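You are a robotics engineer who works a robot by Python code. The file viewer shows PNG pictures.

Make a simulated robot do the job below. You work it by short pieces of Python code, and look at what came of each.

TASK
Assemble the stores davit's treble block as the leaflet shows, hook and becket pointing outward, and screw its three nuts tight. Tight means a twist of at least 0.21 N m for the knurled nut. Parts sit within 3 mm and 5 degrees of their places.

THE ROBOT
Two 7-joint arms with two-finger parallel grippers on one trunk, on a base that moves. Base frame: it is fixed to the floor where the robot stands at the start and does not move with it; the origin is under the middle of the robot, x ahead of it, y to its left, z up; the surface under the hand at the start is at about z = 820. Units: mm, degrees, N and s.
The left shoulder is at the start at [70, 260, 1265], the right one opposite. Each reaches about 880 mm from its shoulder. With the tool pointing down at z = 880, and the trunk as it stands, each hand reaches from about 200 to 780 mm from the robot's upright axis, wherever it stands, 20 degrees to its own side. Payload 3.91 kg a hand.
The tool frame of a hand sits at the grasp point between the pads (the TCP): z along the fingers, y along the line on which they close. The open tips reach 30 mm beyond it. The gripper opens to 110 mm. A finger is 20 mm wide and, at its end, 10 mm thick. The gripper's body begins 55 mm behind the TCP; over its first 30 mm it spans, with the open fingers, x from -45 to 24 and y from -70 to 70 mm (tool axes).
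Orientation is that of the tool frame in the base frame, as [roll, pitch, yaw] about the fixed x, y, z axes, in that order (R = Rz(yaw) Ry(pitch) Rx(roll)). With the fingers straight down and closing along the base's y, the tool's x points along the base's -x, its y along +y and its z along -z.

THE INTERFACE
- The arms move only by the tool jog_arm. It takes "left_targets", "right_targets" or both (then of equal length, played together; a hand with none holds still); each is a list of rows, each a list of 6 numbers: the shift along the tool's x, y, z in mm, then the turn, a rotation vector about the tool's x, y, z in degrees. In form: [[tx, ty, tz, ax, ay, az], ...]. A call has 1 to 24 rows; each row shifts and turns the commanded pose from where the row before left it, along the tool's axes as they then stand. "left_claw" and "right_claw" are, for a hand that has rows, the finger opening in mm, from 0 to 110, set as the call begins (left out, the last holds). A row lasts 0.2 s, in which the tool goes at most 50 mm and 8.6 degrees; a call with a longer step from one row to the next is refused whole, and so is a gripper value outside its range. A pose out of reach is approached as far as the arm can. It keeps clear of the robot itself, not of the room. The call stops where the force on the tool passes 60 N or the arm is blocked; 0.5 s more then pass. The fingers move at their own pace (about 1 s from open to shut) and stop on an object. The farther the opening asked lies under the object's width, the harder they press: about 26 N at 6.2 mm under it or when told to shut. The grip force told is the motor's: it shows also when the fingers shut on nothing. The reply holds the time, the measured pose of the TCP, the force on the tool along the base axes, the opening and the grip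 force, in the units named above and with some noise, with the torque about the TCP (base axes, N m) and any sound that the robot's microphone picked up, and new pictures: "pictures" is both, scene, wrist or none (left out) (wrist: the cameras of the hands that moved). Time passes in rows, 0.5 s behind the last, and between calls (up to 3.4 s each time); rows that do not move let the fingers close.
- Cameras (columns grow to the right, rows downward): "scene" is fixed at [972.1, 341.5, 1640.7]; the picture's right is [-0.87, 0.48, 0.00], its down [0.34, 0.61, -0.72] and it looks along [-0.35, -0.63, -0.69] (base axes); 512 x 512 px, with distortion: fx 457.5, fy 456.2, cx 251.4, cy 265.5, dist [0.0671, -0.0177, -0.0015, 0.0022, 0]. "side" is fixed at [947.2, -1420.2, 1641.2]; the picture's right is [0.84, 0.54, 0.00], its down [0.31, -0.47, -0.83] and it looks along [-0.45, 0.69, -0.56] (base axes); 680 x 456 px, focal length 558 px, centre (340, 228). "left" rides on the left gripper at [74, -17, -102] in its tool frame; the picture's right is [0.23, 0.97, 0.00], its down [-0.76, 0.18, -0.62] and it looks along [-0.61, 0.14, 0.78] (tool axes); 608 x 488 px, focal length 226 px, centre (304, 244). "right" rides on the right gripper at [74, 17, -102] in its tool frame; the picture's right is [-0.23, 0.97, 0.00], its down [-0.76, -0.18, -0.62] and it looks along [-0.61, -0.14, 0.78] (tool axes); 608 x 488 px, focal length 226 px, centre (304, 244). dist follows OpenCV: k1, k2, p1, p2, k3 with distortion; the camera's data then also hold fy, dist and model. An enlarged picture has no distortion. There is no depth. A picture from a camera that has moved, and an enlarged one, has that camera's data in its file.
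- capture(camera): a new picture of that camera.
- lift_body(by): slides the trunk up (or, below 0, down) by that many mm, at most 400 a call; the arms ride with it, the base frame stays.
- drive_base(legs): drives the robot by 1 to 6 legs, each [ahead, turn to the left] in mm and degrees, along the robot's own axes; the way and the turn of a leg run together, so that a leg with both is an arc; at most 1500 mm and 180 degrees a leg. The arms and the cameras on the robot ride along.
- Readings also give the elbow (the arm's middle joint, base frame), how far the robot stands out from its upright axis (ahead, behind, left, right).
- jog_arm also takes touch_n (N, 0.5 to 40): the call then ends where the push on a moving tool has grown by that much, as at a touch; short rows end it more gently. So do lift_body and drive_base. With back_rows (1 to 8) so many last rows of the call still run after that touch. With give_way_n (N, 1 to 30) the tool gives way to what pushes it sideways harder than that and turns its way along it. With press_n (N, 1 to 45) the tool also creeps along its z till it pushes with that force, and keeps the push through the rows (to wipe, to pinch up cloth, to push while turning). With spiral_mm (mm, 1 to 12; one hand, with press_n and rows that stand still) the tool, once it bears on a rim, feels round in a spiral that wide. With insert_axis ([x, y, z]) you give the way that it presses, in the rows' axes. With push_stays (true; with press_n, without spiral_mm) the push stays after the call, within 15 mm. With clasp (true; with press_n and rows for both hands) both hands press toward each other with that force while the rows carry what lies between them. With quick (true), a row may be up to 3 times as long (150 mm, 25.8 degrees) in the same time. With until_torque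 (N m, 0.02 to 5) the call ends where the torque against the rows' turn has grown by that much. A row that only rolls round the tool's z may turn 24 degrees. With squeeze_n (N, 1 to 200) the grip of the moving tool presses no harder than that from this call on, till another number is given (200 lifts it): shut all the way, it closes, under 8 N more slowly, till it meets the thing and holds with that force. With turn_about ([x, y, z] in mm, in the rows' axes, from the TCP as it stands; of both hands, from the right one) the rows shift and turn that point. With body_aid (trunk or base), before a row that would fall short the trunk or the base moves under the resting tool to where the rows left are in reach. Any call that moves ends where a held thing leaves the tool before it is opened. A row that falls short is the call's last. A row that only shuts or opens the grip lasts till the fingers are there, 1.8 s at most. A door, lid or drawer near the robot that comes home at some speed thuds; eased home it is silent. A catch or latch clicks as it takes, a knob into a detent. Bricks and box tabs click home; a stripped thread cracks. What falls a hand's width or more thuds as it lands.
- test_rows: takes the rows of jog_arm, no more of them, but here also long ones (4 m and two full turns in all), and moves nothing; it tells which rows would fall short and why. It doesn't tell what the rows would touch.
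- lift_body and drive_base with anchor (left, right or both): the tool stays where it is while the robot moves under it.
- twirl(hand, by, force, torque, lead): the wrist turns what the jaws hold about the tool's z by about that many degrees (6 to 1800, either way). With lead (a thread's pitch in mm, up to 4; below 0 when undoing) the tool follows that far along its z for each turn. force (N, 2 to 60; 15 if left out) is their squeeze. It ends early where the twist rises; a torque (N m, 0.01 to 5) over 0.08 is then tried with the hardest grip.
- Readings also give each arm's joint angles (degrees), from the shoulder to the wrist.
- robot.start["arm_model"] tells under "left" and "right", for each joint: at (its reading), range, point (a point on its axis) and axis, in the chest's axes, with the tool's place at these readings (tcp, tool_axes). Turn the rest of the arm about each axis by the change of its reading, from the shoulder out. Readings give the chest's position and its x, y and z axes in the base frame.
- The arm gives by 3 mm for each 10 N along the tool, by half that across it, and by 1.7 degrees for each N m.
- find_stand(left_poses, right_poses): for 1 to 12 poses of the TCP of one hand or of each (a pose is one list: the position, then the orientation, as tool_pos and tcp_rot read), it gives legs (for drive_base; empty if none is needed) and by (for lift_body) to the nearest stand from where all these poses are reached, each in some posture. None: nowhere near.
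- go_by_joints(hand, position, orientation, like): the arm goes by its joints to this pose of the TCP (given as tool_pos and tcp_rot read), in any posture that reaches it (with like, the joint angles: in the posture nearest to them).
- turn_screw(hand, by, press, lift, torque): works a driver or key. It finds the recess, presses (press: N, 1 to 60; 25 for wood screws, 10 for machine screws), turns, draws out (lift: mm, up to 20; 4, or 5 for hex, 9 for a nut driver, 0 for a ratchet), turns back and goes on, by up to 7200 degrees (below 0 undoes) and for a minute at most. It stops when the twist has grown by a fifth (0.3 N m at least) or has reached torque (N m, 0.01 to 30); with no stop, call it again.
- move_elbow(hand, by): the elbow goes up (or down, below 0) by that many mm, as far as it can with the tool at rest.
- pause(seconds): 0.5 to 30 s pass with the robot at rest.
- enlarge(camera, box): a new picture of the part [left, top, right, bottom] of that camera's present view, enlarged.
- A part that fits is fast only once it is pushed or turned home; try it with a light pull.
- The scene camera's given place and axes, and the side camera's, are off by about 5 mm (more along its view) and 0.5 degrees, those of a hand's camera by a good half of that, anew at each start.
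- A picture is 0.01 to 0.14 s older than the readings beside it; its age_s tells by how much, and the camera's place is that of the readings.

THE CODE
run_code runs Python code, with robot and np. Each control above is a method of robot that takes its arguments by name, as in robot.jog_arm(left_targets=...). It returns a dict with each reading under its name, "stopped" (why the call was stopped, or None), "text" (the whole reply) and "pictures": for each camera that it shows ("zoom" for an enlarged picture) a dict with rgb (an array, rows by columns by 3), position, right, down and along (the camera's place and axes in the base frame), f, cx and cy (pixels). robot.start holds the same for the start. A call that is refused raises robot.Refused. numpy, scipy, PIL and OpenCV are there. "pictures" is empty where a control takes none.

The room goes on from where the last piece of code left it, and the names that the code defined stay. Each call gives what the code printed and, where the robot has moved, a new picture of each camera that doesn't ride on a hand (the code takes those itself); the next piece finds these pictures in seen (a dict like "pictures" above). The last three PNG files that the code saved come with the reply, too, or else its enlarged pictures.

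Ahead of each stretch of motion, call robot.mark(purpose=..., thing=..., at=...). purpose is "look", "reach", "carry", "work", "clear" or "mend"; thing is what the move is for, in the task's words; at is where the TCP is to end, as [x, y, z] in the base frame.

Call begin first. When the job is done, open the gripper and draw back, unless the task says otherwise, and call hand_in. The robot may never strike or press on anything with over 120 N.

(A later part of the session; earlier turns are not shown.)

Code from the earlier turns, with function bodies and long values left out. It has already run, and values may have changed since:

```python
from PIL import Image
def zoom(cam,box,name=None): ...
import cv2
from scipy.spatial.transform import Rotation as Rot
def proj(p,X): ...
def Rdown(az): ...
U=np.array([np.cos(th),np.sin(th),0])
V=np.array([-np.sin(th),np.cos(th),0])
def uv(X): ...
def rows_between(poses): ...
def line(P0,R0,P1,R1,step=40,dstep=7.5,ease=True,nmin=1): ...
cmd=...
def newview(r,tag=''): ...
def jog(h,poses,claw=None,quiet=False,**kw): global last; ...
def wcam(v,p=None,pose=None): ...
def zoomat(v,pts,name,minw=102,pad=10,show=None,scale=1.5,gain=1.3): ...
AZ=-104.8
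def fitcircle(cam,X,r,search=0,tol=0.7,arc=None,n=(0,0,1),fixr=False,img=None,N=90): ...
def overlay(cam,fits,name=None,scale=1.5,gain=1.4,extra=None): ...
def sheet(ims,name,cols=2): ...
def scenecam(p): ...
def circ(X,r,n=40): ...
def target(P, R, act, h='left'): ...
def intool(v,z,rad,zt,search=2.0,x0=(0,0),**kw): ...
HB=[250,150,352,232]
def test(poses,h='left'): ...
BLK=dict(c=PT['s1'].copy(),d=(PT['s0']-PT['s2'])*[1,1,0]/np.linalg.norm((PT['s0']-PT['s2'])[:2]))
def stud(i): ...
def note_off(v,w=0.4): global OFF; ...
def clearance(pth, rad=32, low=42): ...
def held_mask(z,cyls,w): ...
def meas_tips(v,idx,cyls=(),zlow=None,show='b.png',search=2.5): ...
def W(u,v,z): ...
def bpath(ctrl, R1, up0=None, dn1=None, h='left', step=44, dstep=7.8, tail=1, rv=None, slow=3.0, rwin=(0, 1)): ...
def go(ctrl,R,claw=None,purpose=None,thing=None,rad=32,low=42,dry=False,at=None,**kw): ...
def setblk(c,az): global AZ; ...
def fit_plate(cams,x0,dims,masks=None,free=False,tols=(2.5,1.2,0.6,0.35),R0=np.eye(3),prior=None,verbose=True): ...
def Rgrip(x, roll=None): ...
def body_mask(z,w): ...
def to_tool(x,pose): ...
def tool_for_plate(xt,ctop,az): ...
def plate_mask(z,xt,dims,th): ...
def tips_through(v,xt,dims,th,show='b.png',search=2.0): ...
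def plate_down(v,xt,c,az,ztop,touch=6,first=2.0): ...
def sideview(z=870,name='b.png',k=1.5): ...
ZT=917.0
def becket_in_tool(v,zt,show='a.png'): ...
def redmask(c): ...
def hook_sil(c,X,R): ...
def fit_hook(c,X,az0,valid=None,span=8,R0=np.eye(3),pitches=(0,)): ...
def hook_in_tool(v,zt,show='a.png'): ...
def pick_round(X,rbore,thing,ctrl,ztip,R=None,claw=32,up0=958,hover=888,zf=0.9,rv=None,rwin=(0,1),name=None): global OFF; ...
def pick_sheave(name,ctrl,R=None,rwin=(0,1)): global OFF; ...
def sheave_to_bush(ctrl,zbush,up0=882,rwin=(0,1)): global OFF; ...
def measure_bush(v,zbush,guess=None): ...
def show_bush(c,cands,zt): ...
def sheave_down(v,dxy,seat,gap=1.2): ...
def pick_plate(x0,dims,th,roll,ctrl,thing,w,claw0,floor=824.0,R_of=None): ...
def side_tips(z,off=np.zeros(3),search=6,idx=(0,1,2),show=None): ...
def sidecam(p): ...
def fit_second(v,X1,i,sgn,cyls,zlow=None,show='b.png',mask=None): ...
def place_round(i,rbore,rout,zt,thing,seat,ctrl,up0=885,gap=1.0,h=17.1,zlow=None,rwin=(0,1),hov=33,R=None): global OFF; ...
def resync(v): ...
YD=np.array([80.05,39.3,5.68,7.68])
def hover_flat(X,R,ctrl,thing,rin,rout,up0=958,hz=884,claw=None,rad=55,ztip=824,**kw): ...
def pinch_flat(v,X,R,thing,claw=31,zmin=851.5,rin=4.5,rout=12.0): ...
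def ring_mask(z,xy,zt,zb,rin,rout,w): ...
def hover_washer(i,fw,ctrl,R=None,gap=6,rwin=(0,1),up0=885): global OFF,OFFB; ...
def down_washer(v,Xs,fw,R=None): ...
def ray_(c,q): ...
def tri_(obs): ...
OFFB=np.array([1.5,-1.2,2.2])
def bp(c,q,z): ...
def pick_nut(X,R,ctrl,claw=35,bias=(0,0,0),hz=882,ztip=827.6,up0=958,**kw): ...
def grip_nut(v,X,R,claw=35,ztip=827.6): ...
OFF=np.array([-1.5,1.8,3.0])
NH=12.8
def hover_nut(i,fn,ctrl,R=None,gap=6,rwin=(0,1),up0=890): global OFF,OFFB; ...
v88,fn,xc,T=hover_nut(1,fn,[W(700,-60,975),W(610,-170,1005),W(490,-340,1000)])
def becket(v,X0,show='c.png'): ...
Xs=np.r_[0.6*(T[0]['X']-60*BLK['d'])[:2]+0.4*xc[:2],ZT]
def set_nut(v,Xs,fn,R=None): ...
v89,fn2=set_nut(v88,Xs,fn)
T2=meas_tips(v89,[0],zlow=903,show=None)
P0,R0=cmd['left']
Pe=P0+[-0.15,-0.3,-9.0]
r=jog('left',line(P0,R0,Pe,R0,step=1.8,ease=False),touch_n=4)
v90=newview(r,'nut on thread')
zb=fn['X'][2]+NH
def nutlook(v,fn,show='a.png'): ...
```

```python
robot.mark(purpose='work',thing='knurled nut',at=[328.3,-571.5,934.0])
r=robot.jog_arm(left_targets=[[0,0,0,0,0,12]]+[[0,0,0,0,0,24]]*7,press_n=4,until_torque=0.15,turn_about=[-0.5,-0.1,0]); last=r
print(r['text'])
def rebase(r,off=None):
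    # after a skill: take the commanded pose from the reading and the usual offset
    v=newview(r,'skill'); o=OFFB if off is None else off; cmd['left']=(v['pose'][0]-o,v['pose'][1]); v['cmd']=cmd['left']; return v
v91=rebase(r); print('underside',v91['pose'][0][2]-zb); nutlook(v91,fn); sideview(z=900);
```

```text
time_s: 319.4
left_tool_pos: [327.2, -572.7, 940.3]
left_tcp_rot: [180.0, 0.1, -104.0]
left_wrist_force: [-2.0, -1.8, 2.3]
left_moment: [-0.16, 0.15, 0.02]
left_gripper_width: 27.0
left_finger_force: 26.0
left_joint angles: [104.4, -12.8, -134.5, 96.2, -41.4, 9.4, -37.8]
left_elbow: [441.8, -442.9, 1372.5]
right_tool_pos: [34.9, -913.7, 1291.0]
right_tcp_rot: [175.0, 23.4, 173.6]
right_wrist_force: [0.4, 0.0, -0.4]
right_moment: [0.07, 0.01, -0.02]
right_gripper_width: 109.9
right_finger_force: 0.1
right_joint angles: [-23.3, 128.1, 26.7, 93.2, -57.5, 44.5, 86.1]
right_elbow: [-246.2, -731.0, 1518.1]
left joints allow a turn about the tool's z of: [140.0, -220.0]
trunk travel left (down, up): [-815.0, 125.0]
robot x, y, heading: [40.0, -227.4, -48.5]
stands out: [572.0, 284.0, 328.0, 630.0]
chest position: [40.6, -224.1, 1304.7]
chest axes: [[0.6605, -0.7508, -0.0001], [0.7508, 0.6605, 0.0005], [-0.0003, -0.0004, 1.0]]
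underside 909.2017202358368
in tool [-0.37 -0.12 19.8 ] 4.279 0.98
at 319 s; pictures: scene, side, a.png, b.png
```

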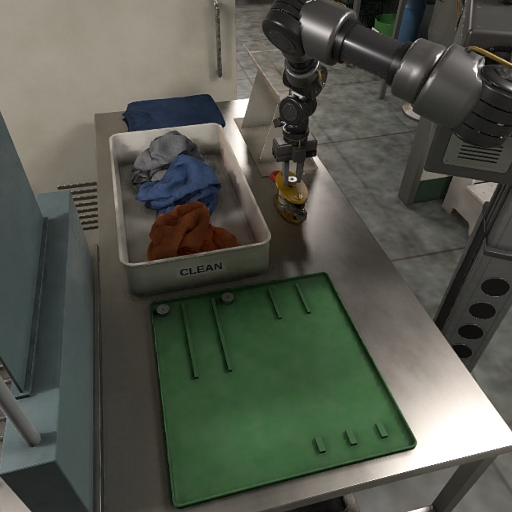

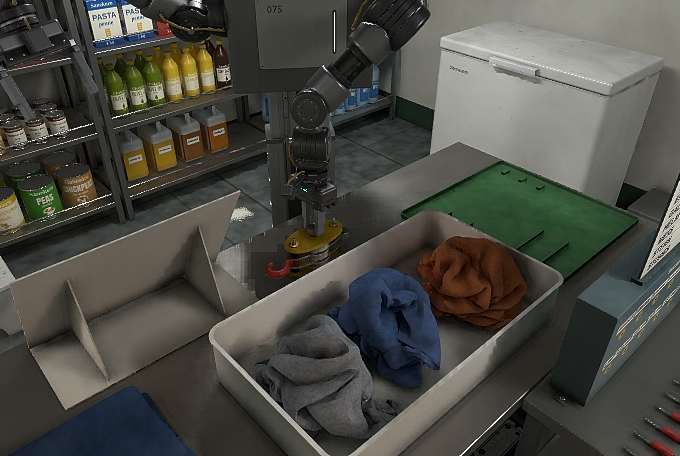

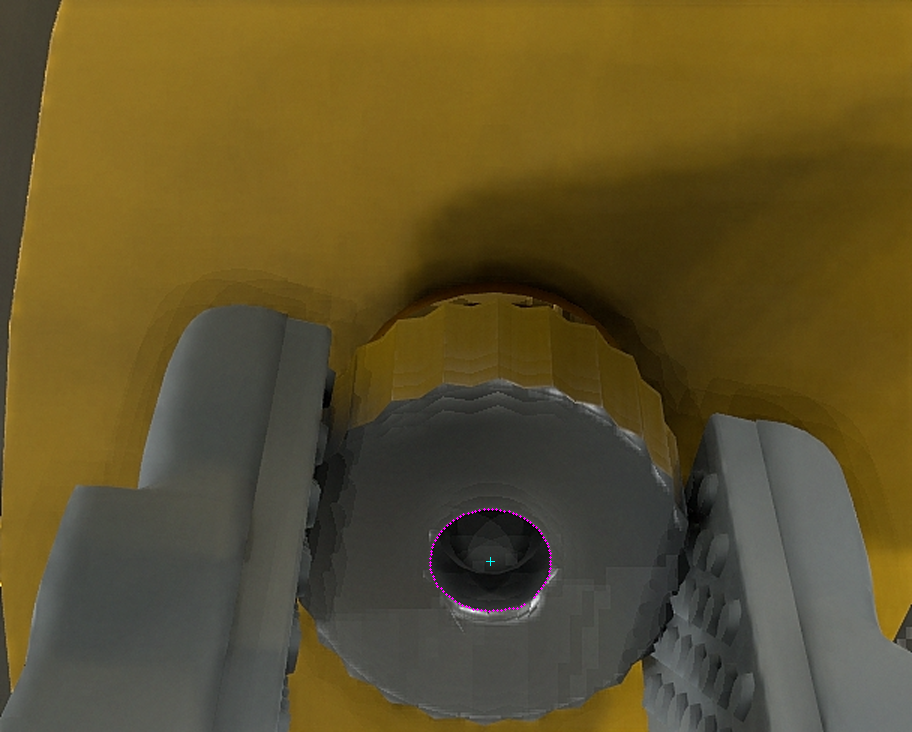

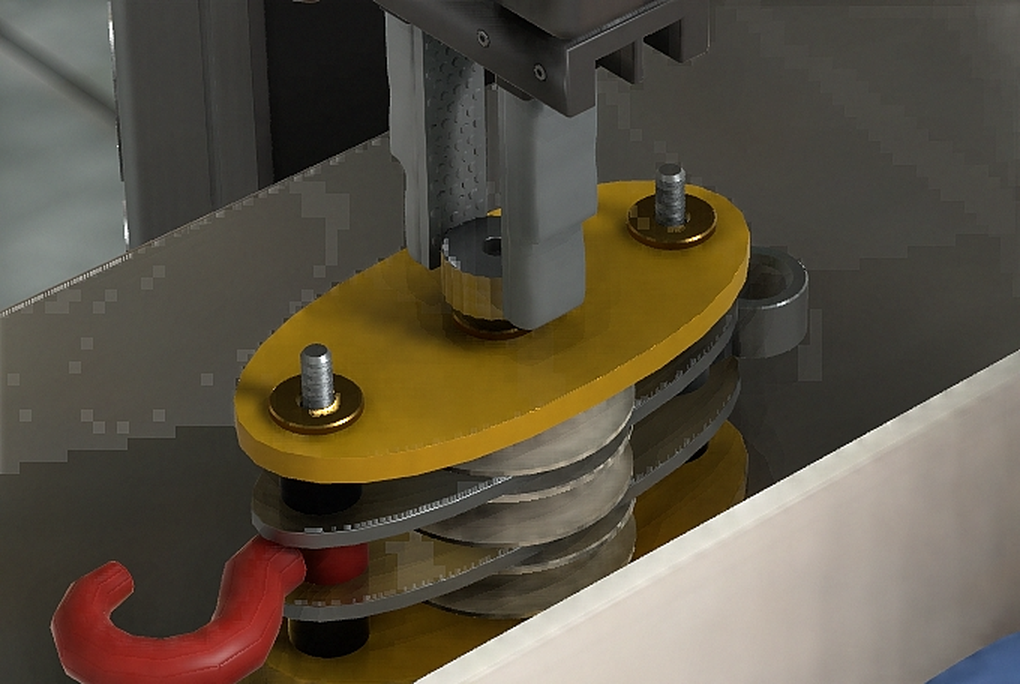

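```python
r=robot.twirl(hand='left',by=1800,lead=1.25,torque=0.3,force=15); last=r
def brief(r): print('\n'.join(l for l in r['text'].split('\n') if not l.startswith(('right_','trunk','robot x','stands','chest'))))
brief(r)
v92=rebase(r); print(v92['pose'][0]); z=zoom('left',HB); v92['z']['held']=z; overlay(wcam(v92,z),[],'a.png',1.5,1.6); sideview(z=900);
```

```text
time_s: 379.5
left_tool_pos: [328.4, -570.4, 937.9]
left_tcp_rot: [-179.2, 0.0, 135.9]
left_wrist_force: [-0.3, 0.7, 0.1]
left_mean force: [0.16, 0.01, -0.15]
left_moment: [-0.05, 0.0, 0.0]
left_gripper_width: 42.1
left_finger_force: 0.1
left_joint angles: [92.4, -4.9, -116.6, 93.3, -62.4, 0.9, -167.7]
left_elbow: [483.6, -428.8, 1309.5]
fingers rolled: 1021.0
strokes: 7
[ 328.3  -571.    938.27]
at 380 s; pictures: scene, side, a.png, b.png
```

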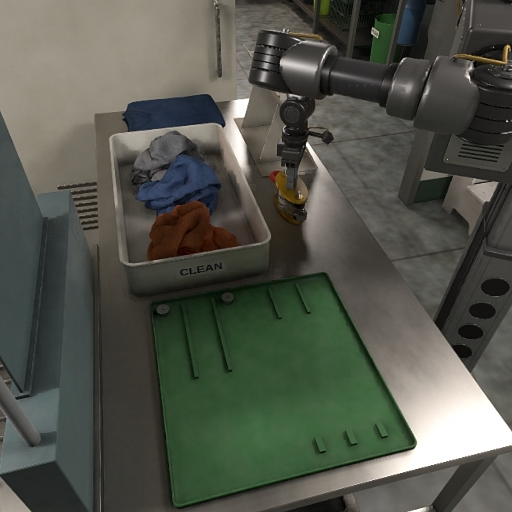

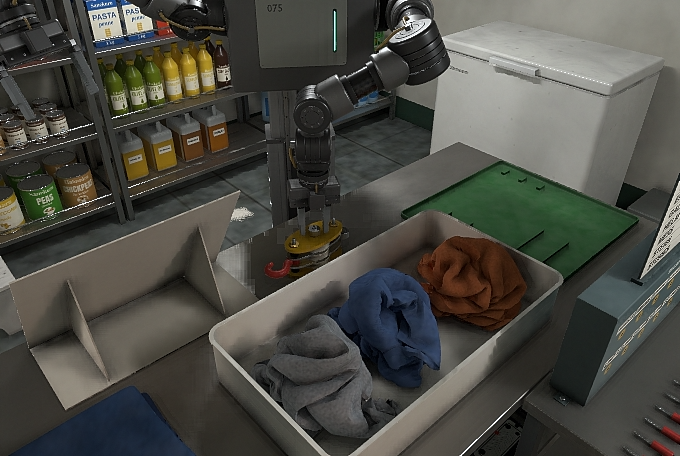

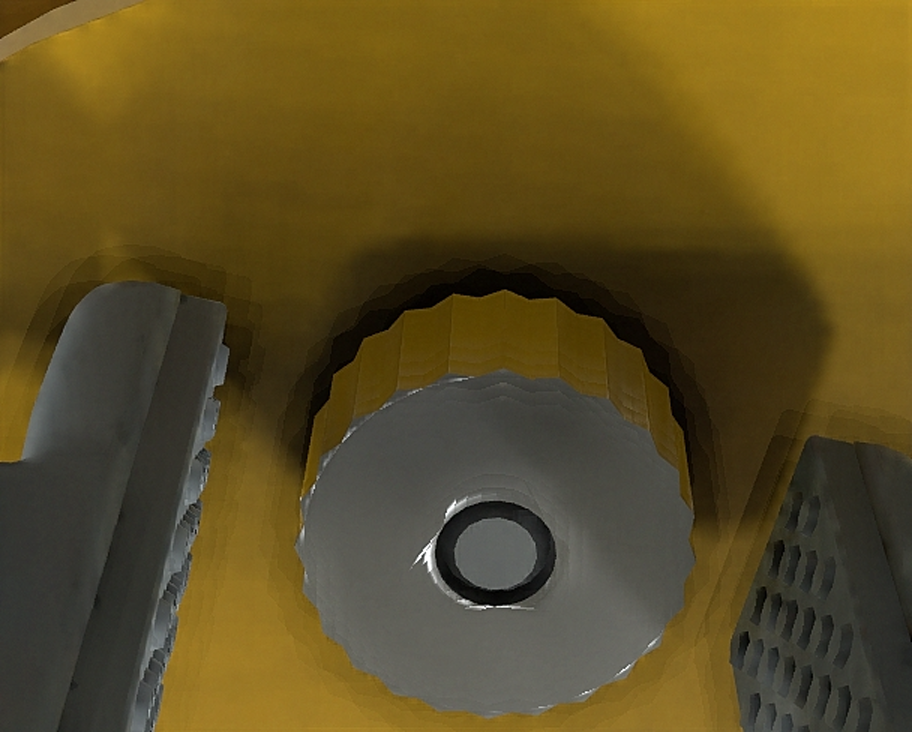

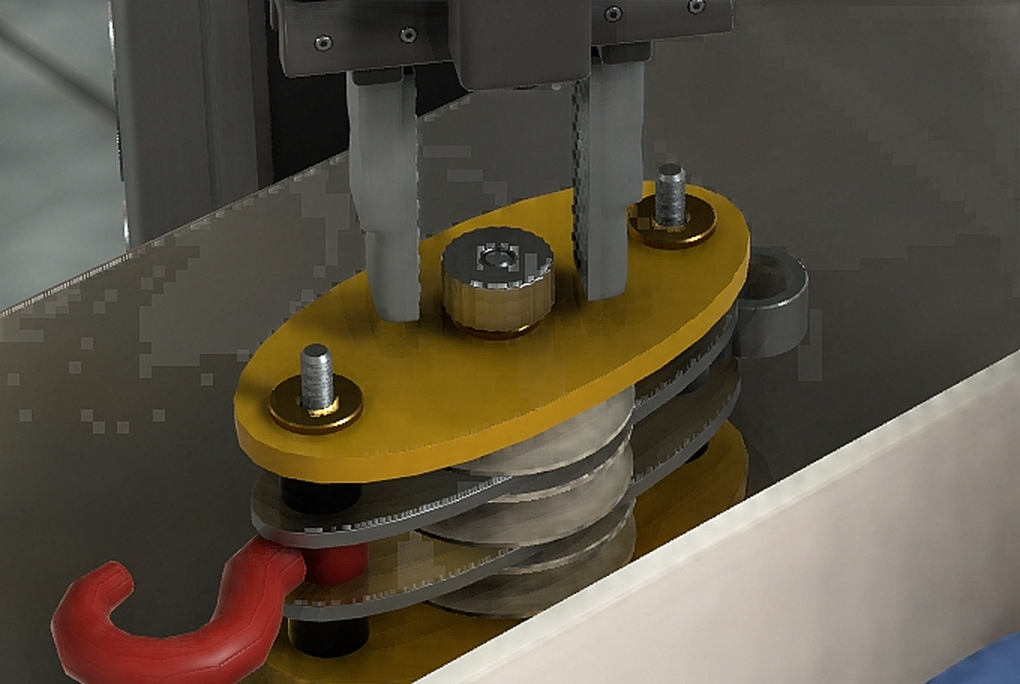

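```python
r=robot.twirl(hand='left',by=1200,lead=1.25,torque=0.3,force=15); last=r
brief(r); print(r['stopped'])
v93=rebase(r); print(v93['pose'][0]); z=zoom('left',HB); v93['z']['held']=z; overlay(wcam(v93,z),[],'a.png',1.5,1.6); zsv=sideview(z=900)
```

```text
time_s: 436.1
left_tool_pos: [327.3, -570.7, 932.5]
left_tcp_rot: [179.8, -0.9, -136.3]
left_wrist_force: [-0.6, 0.8, 0.1]
left_mean force: [0.08, 0.09, 0.17]
left_moment: [-0.01, 0.0, 0.01]
left_gripper_width: 41.8
left_finger_force: 0.0
left_joint angles: [84.3, -2.1, -104.9, 90.7, -74.4, -5.9, -84.9]
left_elbow: [496.1, -416.2, 1261.3]
fingers rolled: 630.0
strokes: 6
stopped: the twist at the wrist rose to the torque asked for
the twist at the wrist rose to the torque asked for
[ 327.77 -571.51  933.71]
at 436 s; pictures: scene, side, a.png, b.png
```

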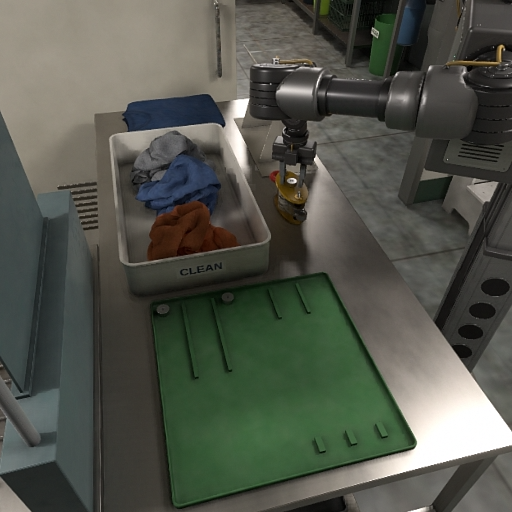

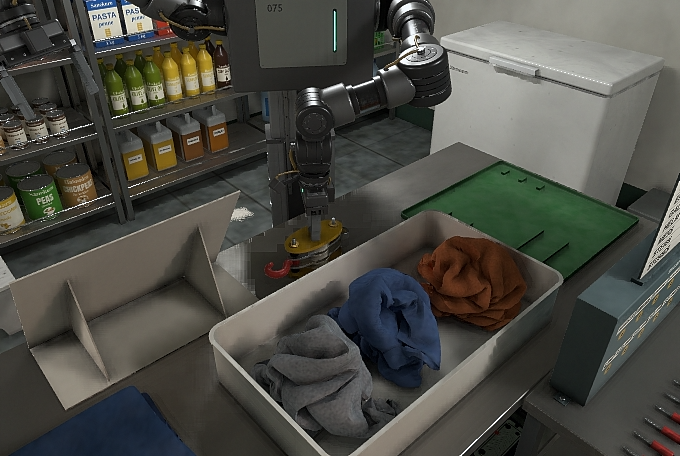

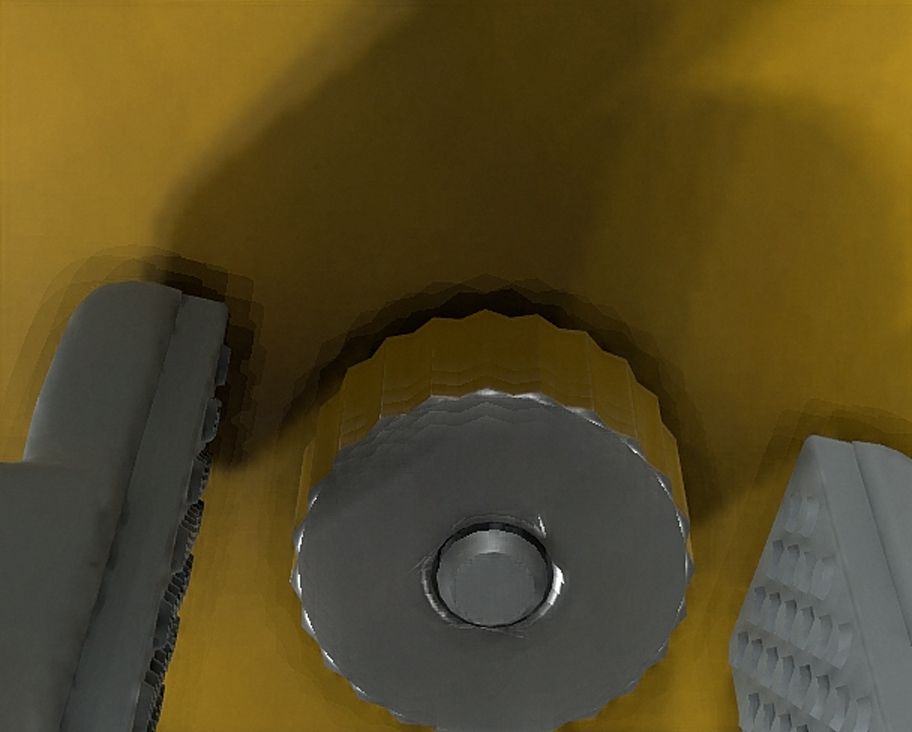

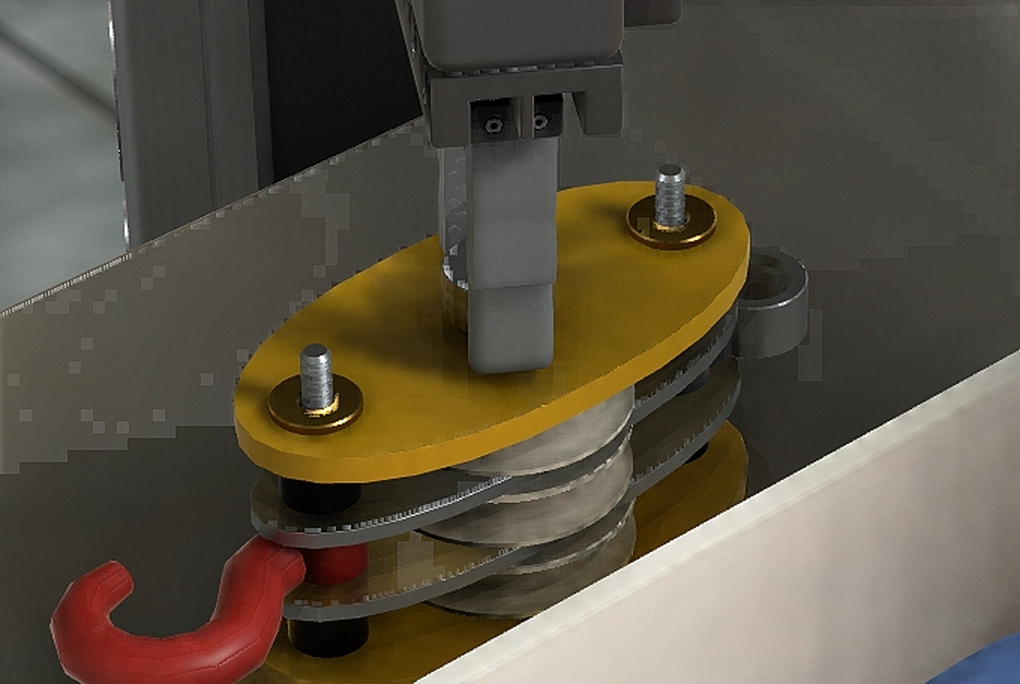

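```python
zs9=zoom('side',[150,170,330,320]); c9=sidecam(zs9); Image.fromarray(np.clip(zs9['rgb']*1.3,0,255).astype(np.uint8)).resize((1020,684),Image.LANCZOS).save('a.png')
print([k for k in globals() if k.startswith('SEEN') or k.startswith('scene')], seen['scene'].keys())
Image.fromarray(np.clip(v93['full']['rgb']*1.3,0,255).astype(np.uint8)).resize((1216,976),Image.LANCZOS).save('b.png')
zs10=zoom('scene',[225,40,365,190]); c10=scenecam(zs10); Image.fromarray(np.clip(zs10['rgb']*1.3,0,255).astype(np.uint8)).resize((1024,1024),Image.LANCZOS).save('c.png')
```

```text
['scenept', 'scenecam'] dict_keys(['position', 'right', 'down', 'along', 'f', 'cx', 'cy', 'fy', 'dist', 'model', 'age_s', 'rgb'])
at 436 s; pictures: a.png, b.png, c.png
```

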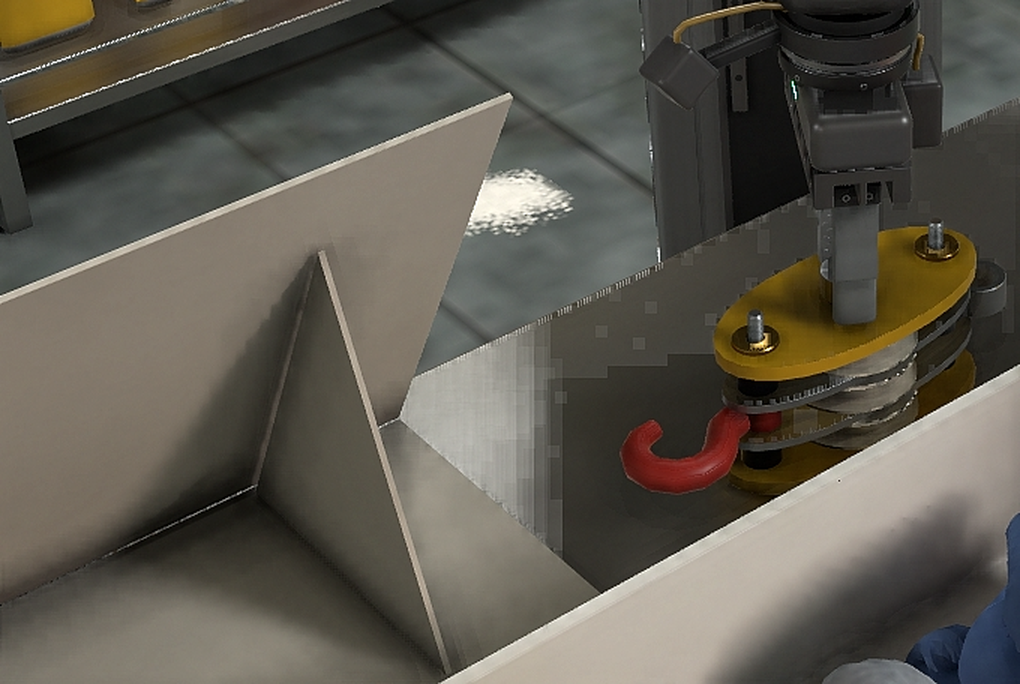

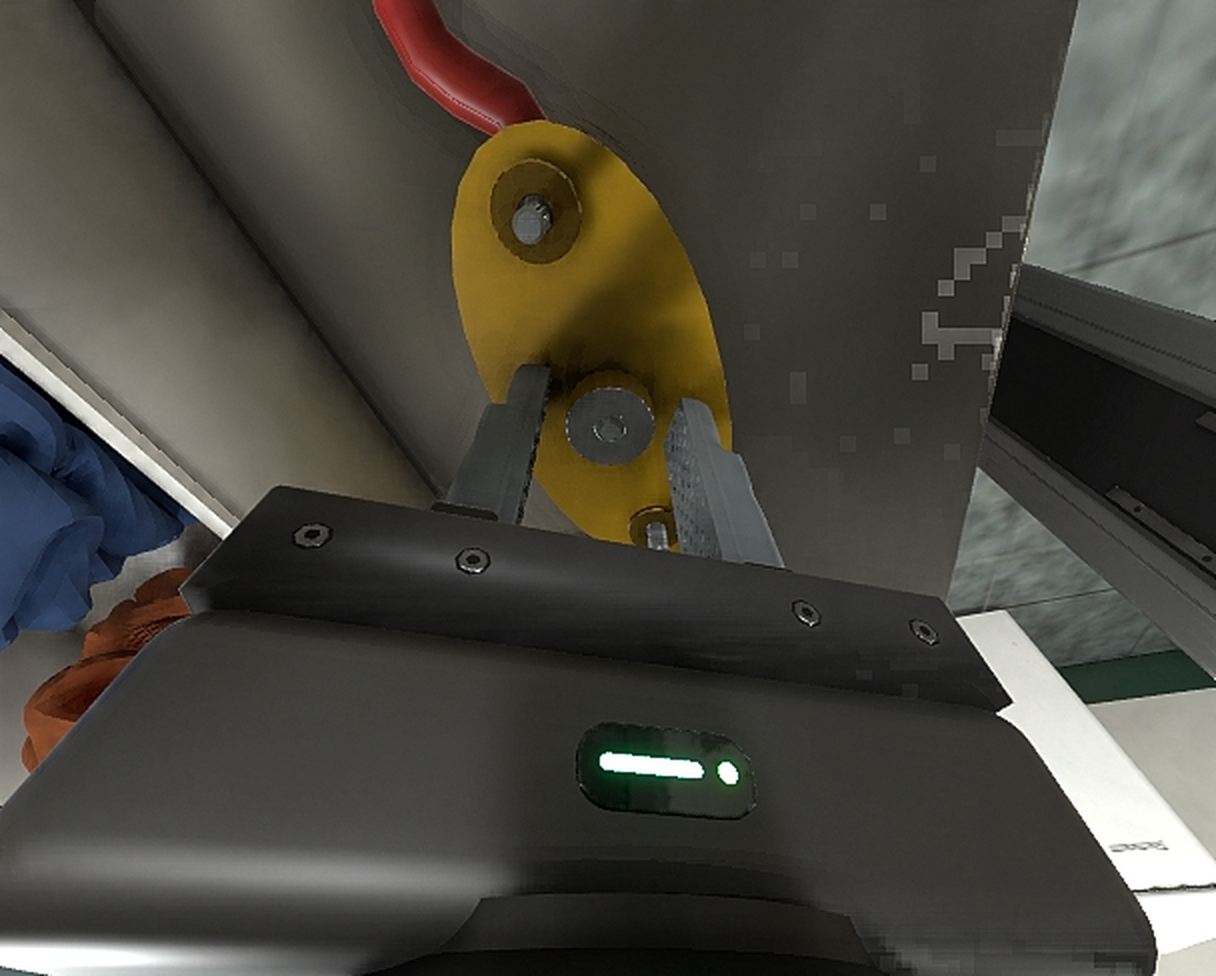

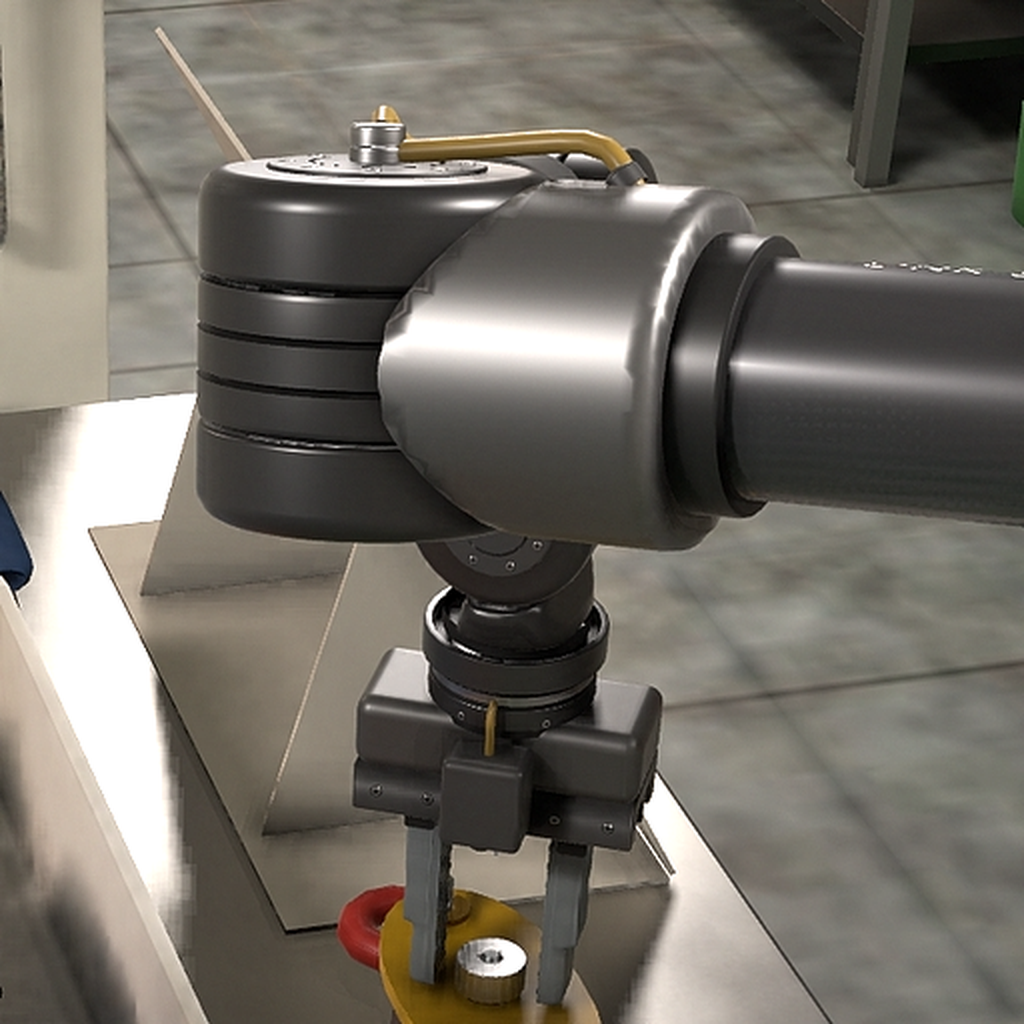

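```python
Xb,e=tri_([(c9,np.array([401,418])/1.5),(c10,np.array([668,880])/2)]); print('foot corner',uv(Xb),e)
print('base far corner',bp(c10,np.array([288,931])/2,821))
o,d=ray_(c9,np.array([511,96])/1.5); t=((Xb@V)-o@V)/(d@V); print('top corner if same v',uv(o+t*d))
for vv in (-640,-660,-680): t=(vv-o@V)/(d@V); print(uv(o+t*d))
# camera housing's outermost point from the side picture
P,R=v93['pose']; 
for q in ((641,70),(672,37),(690,108)):
    o,d=ray_(c9,np.array(q)/1.5); n=R@np.array([17,74,0.]); n/=np.linalg.norm(n); t=((P-o)@n)/(d@n); print(q,R.T@(o+t*d-P))
print(uv(stud(2)))
```

```text
foot corner [ 298.88 -651.3   823.84] [np.float64(0.6142592592156668), np.float64(0.6142592592159267)]
base far corner [ 486.15 -658.13]
top corner if same v [ 441.9  -651.3  1081.04]
[ 423.52 -640.   1068.43]
[ 456.06 -660.   1090.75]
[ 488.6  -680.   1113.07]
(641, 70) [  97.19  -22.33 -117.9 ]
(672, 37) [  82.    -18.84 -131.86]
(690, 108) [ 75.41 -17.32 -92.53]
[ 455.35 -537.23  917.  ]
at 436 s; pictures: none, as the robot has not moved
```

```python
def long_rv(R1,ccw=True):
    rv=Rot.from_matrix(cmd['left'][1].T@R1).as_rotvec(); a=np.linalg.norm(rv)
    return rv*(1-2*np.pi/a) if (rv[2]>0)==ccw else rv
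nA=W(718.7,-159.9,837.3); OFF=np.array([-1.0,1.0,3.0]); RA=Rdown(AZ-6); rv=long_rv(RA); print(np.degrees(rv))
ctrl=[W(490,-340,1005),W(600,-180,1010),W(710,-130,1000),W(719,-157,950)]
pth=go(ctrl+[[*nA[:2],882]],RA,up0=958,low=31,rad=46,dry=True,rv=rv,rwin=(0,0.8),dstep=8.4)
for p in pth[::2]: print(np.round(uv(p[0]+OFF)),round(np.degrees(np.arctan2(p[1][:,0]@V,p[1][:,0]@U))))
def body_gap(pth):
    # least gap of the hand's hull to the basket's box
    pts=[[x,y,z] for x in (-10,10) for y in (-33,33) for z in (30,)]+[[x,y,z] for x in (-45,24) for y in (-56,56) for z in (-55,-85)]+[[x,y,-88] for x in (60,102) for y in (-40,0)]
    best=999
    for P,R in pth:
        Q=P+OFF+np.array(pts)@R.T; u=Q@U; v=Q@V; g=np.linalg.norm(np.c_[np.maximum(0,584-u),np.maximum(0,v+221),np.maximum(0,Q[:,2]-932)],axis=1); best=min(best,g.min())
    return round(best,1)
print(body_gap(pth))
```

```text
[   1.53    0.63 -206.68]
rows 32 clear(basket,studs,tray) (39, 16, 37) every row is in reach
[ 452. -474.  934.] -122
[ 453. -471.  969.] -118
[ 462. -441.  984.] -102
[ 474. -408.  992.] -85
[ 487. -374.  997.] -68
[ 501. -342. 1001.] -52
[ 517. -310. 1004.] -35
[ 536. -279. 1006.] -18
[ 556. -249. 1007.] -1
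[ 578. -221. 1008.] 15
[ 603. -195. 1007.] 32
[ 631. -173. 1006.] 49
[ 662. -155. 1002.] 65
[ 694. -145.  989.] 82
[ 718. -156.  929.] 84
[ 719. -160.  889.] 84
[ 719. -160.  882.] 84
11.8
at 436 s; pictures: scene, side
```

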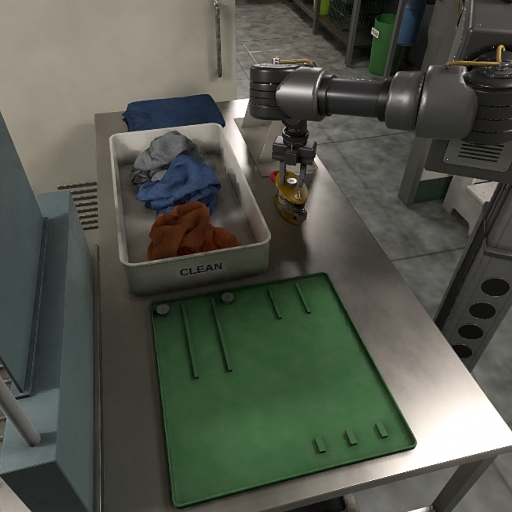

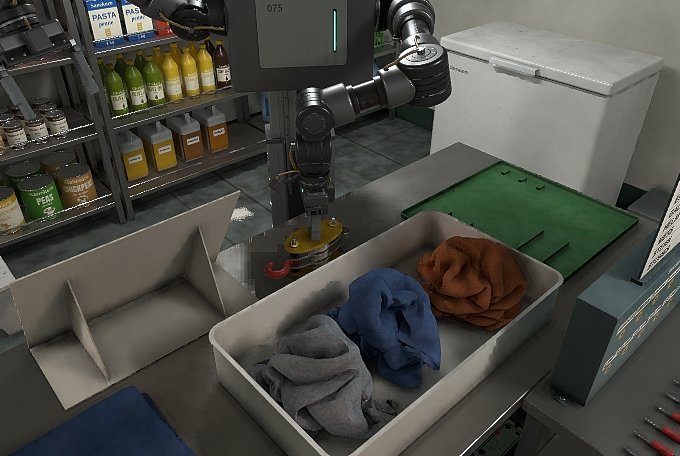

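```python
def go2(ctrl,R,purpose,thing,at,claw=None,rad=46,low=31,**kw):
    pth=bpath(ctrl,R,**kw); ok,t=test(pth); cl=clearance(pth,rad,low); bg=body_gap(pth); print('rows',len(pth)-1,'clear',cl,'body',bg,t[:200])
    if not ok or min(cl[1:])<4 or bg<4 or len(pth)>25: raise RuntimeError('NOT MOVED')
    robot.mark(purpose=purpose,thing=thing,at=[float(x) for x in at])
    big=max(np.linalg.norm(x[3:]) for x in np.array(rows_between(pth)))>8.55
    r=jog('left',pth,claw=claw,**({'quick':True} if big else {}))
    if 'out of reach' in r['text'] or r['stopped']: raise RuntimeError('path not completed')
    return r
def see_nut(r,X,R):
    v=newview(r,'hover nut'); print('offset',v['pose'][0]-cmd['left'][0],'tilt',np.degrees(Rot.from_matrix(v['pose'][1]@R.T).as_rotvec()))
    z=zoomat(v,[X],'p'); c=wcam(v,z); f2=fitcircle(c,X,14.2,search=6,tol=0.8); f=fitcircle(c,f2['X'],4.33,search=0.75,tol=0.4)
    for g in (f,f2): print(g['X'],round(g['r'],3),round(g['frac'],2))
    overlay(c,[f,f2],'c.png',1.5); return v,f
RA=Rdown(AZ)
r=go2(ctrl+[[*nA[:2],884]],RA,'reach','knurled nut',[*nA[:2],857.6],up0=958,rv=long_rv(RA),rwin=(0,0.8),dstep=13)
v94,f=see_nut(r,nA,RA); zsv=sideview(z=900)
```

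```text
rows 24 clear (38, 12, 38) body 17.3 every row is in reach
t=441.3 n=24 stop=None pos=[ 662.2 -330.1  882.7] err=[ 1.39 -2.38  1.7 ] rerr=[-0.15  0.24 -0.17] F=[0.1, 0.9, -0.2] M=[0.01, 0.02, 0.03] w=41.8 g=0.0 q=[84.9, 49.1, -117.3, 93.7, -58.8, -5.1, 78.9] cz=1308.5
    ["left joints allow a turn about the tool's z of: [260.0, -100.0]"]
offset [ 1.39 -1.76  1.41] tilt [-0.23  0.3  -0.23]
[ 659.37 -325.61  837.3 ] 4.301 0.84
[ 659.4  -325.62  837.3 ] 13.971 0.53
at 441 s; pictures: scene, side, c.png, b.png
```

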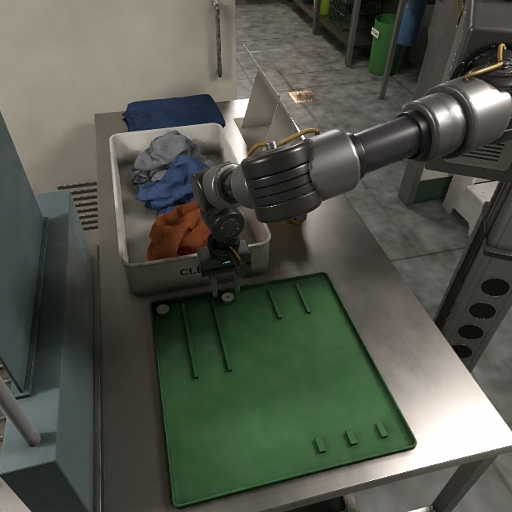

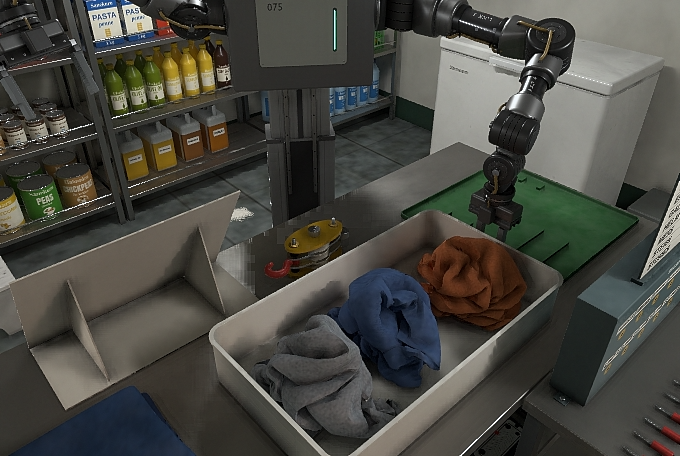

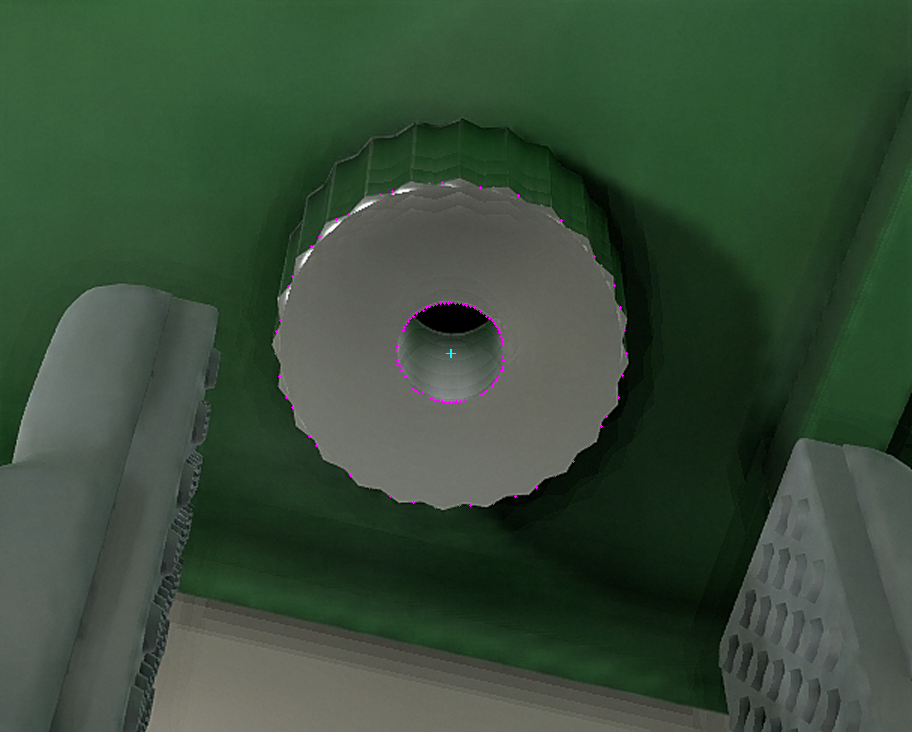

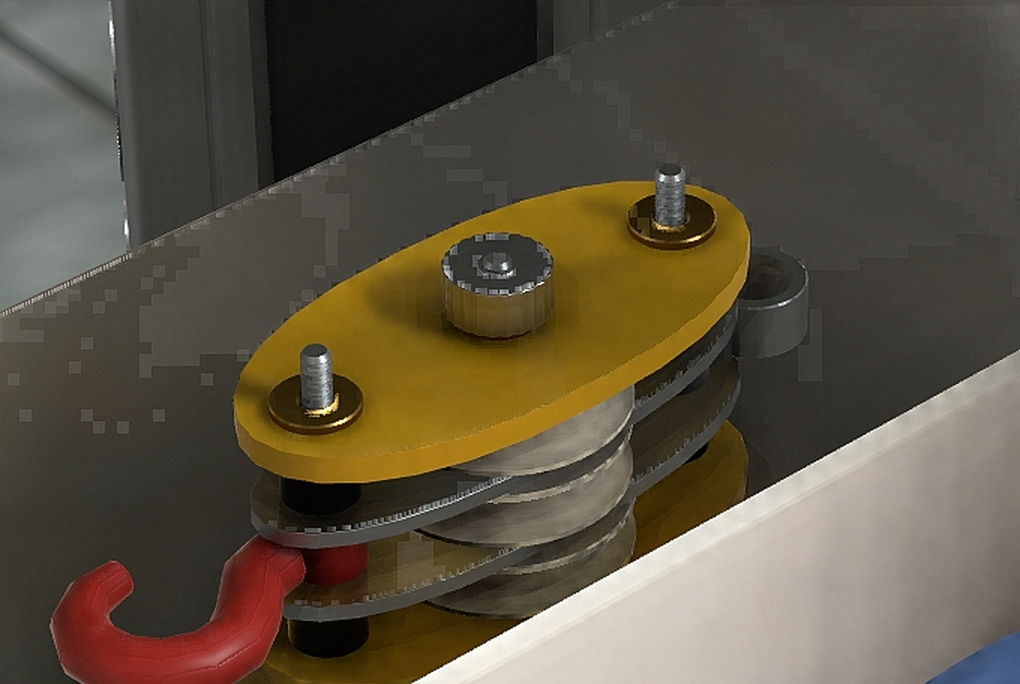

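```python
v95,fn=grip_nut(v94,f['X']-0.3*BLK['d'],RA,claw=35)
print(v95['pose'][0]-cmd['left'][0])
OFFB=np.array([3.4,-3.5,-0.3]); OFF=OFFB.copy()
zb=fn['X'][2]+NH; Ph=stud(2)+[0,0,zb+6]
ctrl=[W(712,-135,985),W(620,-170,1012),W(490,-370,1003)]
pth=go(ctrl+[Ph+V*18+[0,0,22],Ph],RA,up0=945,low=zb+0.5,rad=28,dry=True); print(body_gap(pth))
```

```text
t=442.8 n=4 stop=None pos=[ 661.8 -326.8  857. ] err=[ 3.89 -2.65  0.81] rerr=[-0.13  0.28  0.01] F=[-0.3, -1.2, 0.2] M=[-0.02, 0.0, 0.01] w=35.3 g=0.0 q=[83.1, 47.5, -119.9, 91.7, -55.3, -5.7, 79.1] cz=1305.9
    ["left joints allow a turn about the tool's z of: [260.0, -100.0]"]
t=443.4 n=1 stop=None pos=[ 661.7 -326.9  857. ] err=[ 3.79 -2.75  0.81] rerr=[-0.13  0.28  0.01] F=[0.3, 0.3, 1.2] M=[0.02, 0.01, 0.0] w=27.6 g=26.1 q=[83.1, 47.5, -119.9, 91.7, -55.3, -5.6, 79.1] cz=1305.9
    ["left joints allow a turn about the tool's z of: [260.0, -100.0]"]
in tool [ 0.4  -0.08 20.2 ] 4.35 1.0
in tool [ 0.36  0.03 20.2 ] 14.191 0.44
[ 3.59 -3.24  1.31]
rows 19 clear(basket,studs,tray) (35, 8, 69) every row is in reach
14.8
at 443 s; pictures: scene, side, a.png
```

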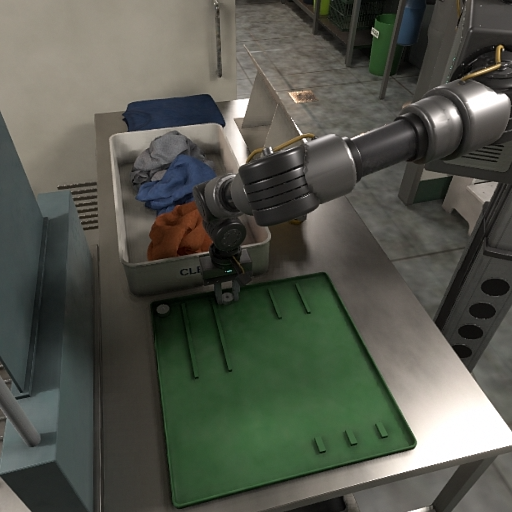

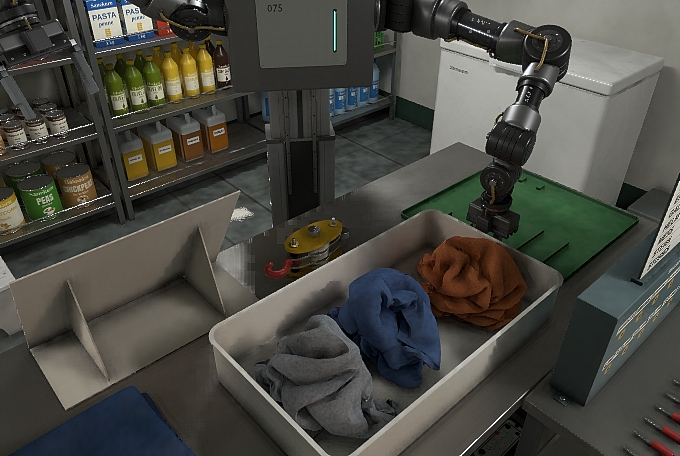

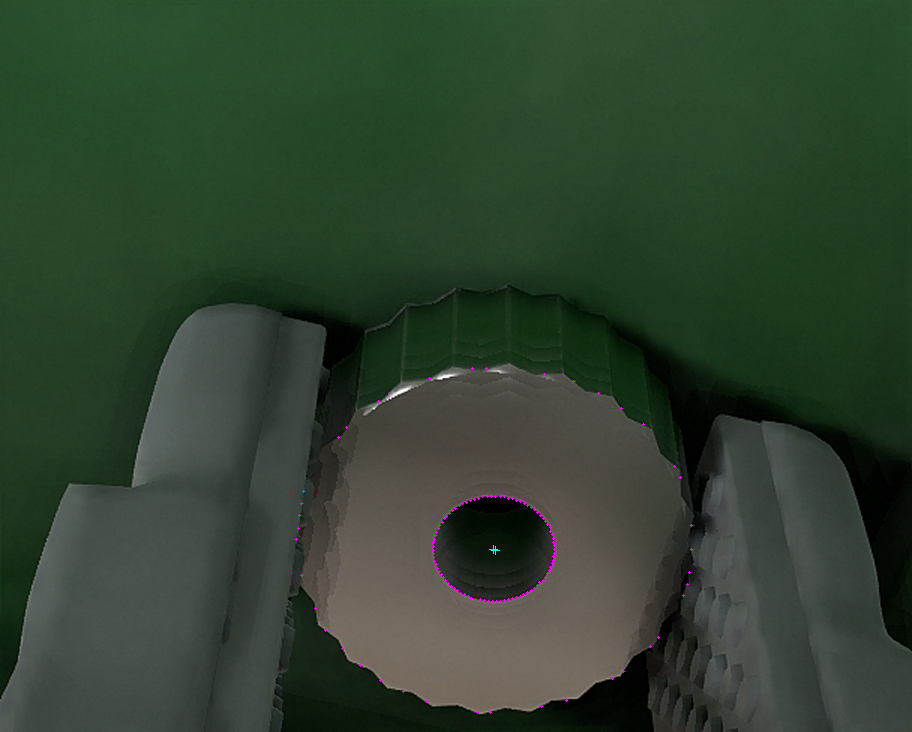

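```python
OFFB=np.array([4.8,-4.6,0.0])
v96,fn,xc,T=hover_nut(2,fn,ctrl,up0=945,gap=5)
print('by neighbour',T[1]['X']-60*BLK['d'],'by cheek',xc[:2]-60*np.array([np.cos(np.radians(xc[3])),np.sin(np.radians(xc[3]))]),'bore',v96['pose'][0]+v96['pose'][1]@(fn['X']+[0,0,NH]))
```

```text
rows 19 clear(basket,studs,tray) (35, 7, 70) every row is in reach
t=447.4 n=19 stop=None pos=[ 312.6 -629.1  957.3] err=[ 3.35 -2.96  2.3 ] rerr=[ 0.    0.   -0.17] F=[0.1, 0.4, -1.0] M=[0.01, -0.02, -0.02] w=27.6 g=25.8 q=[91.6, -12.2, -112.5, 77.5, -67.9, 6.3, 125.6] cz=1308.9
    ["left joints allow a turn about the tool's z of: [320.0, -50.0]"]
in tool [ 0.38 -0.09 20.2 ] 4.346 0.99
plate [ 328.15 -572.35  897.84   76.2     0.01    0.02] dims  inl [73, 26] of [73, 26]
tip 1 [ 328.54 -572.08  917.  ] score 5.55 seen 1.0 d [ 0.44 -0.08  0.  ]
by neighbour [ 314.5  -630.41  917.  ] by cheek [ 313.84 -630.62] bore [ 311.1  -628.76  924.52]
at 447 s; pictures: scene, side, a.png, b.png
```

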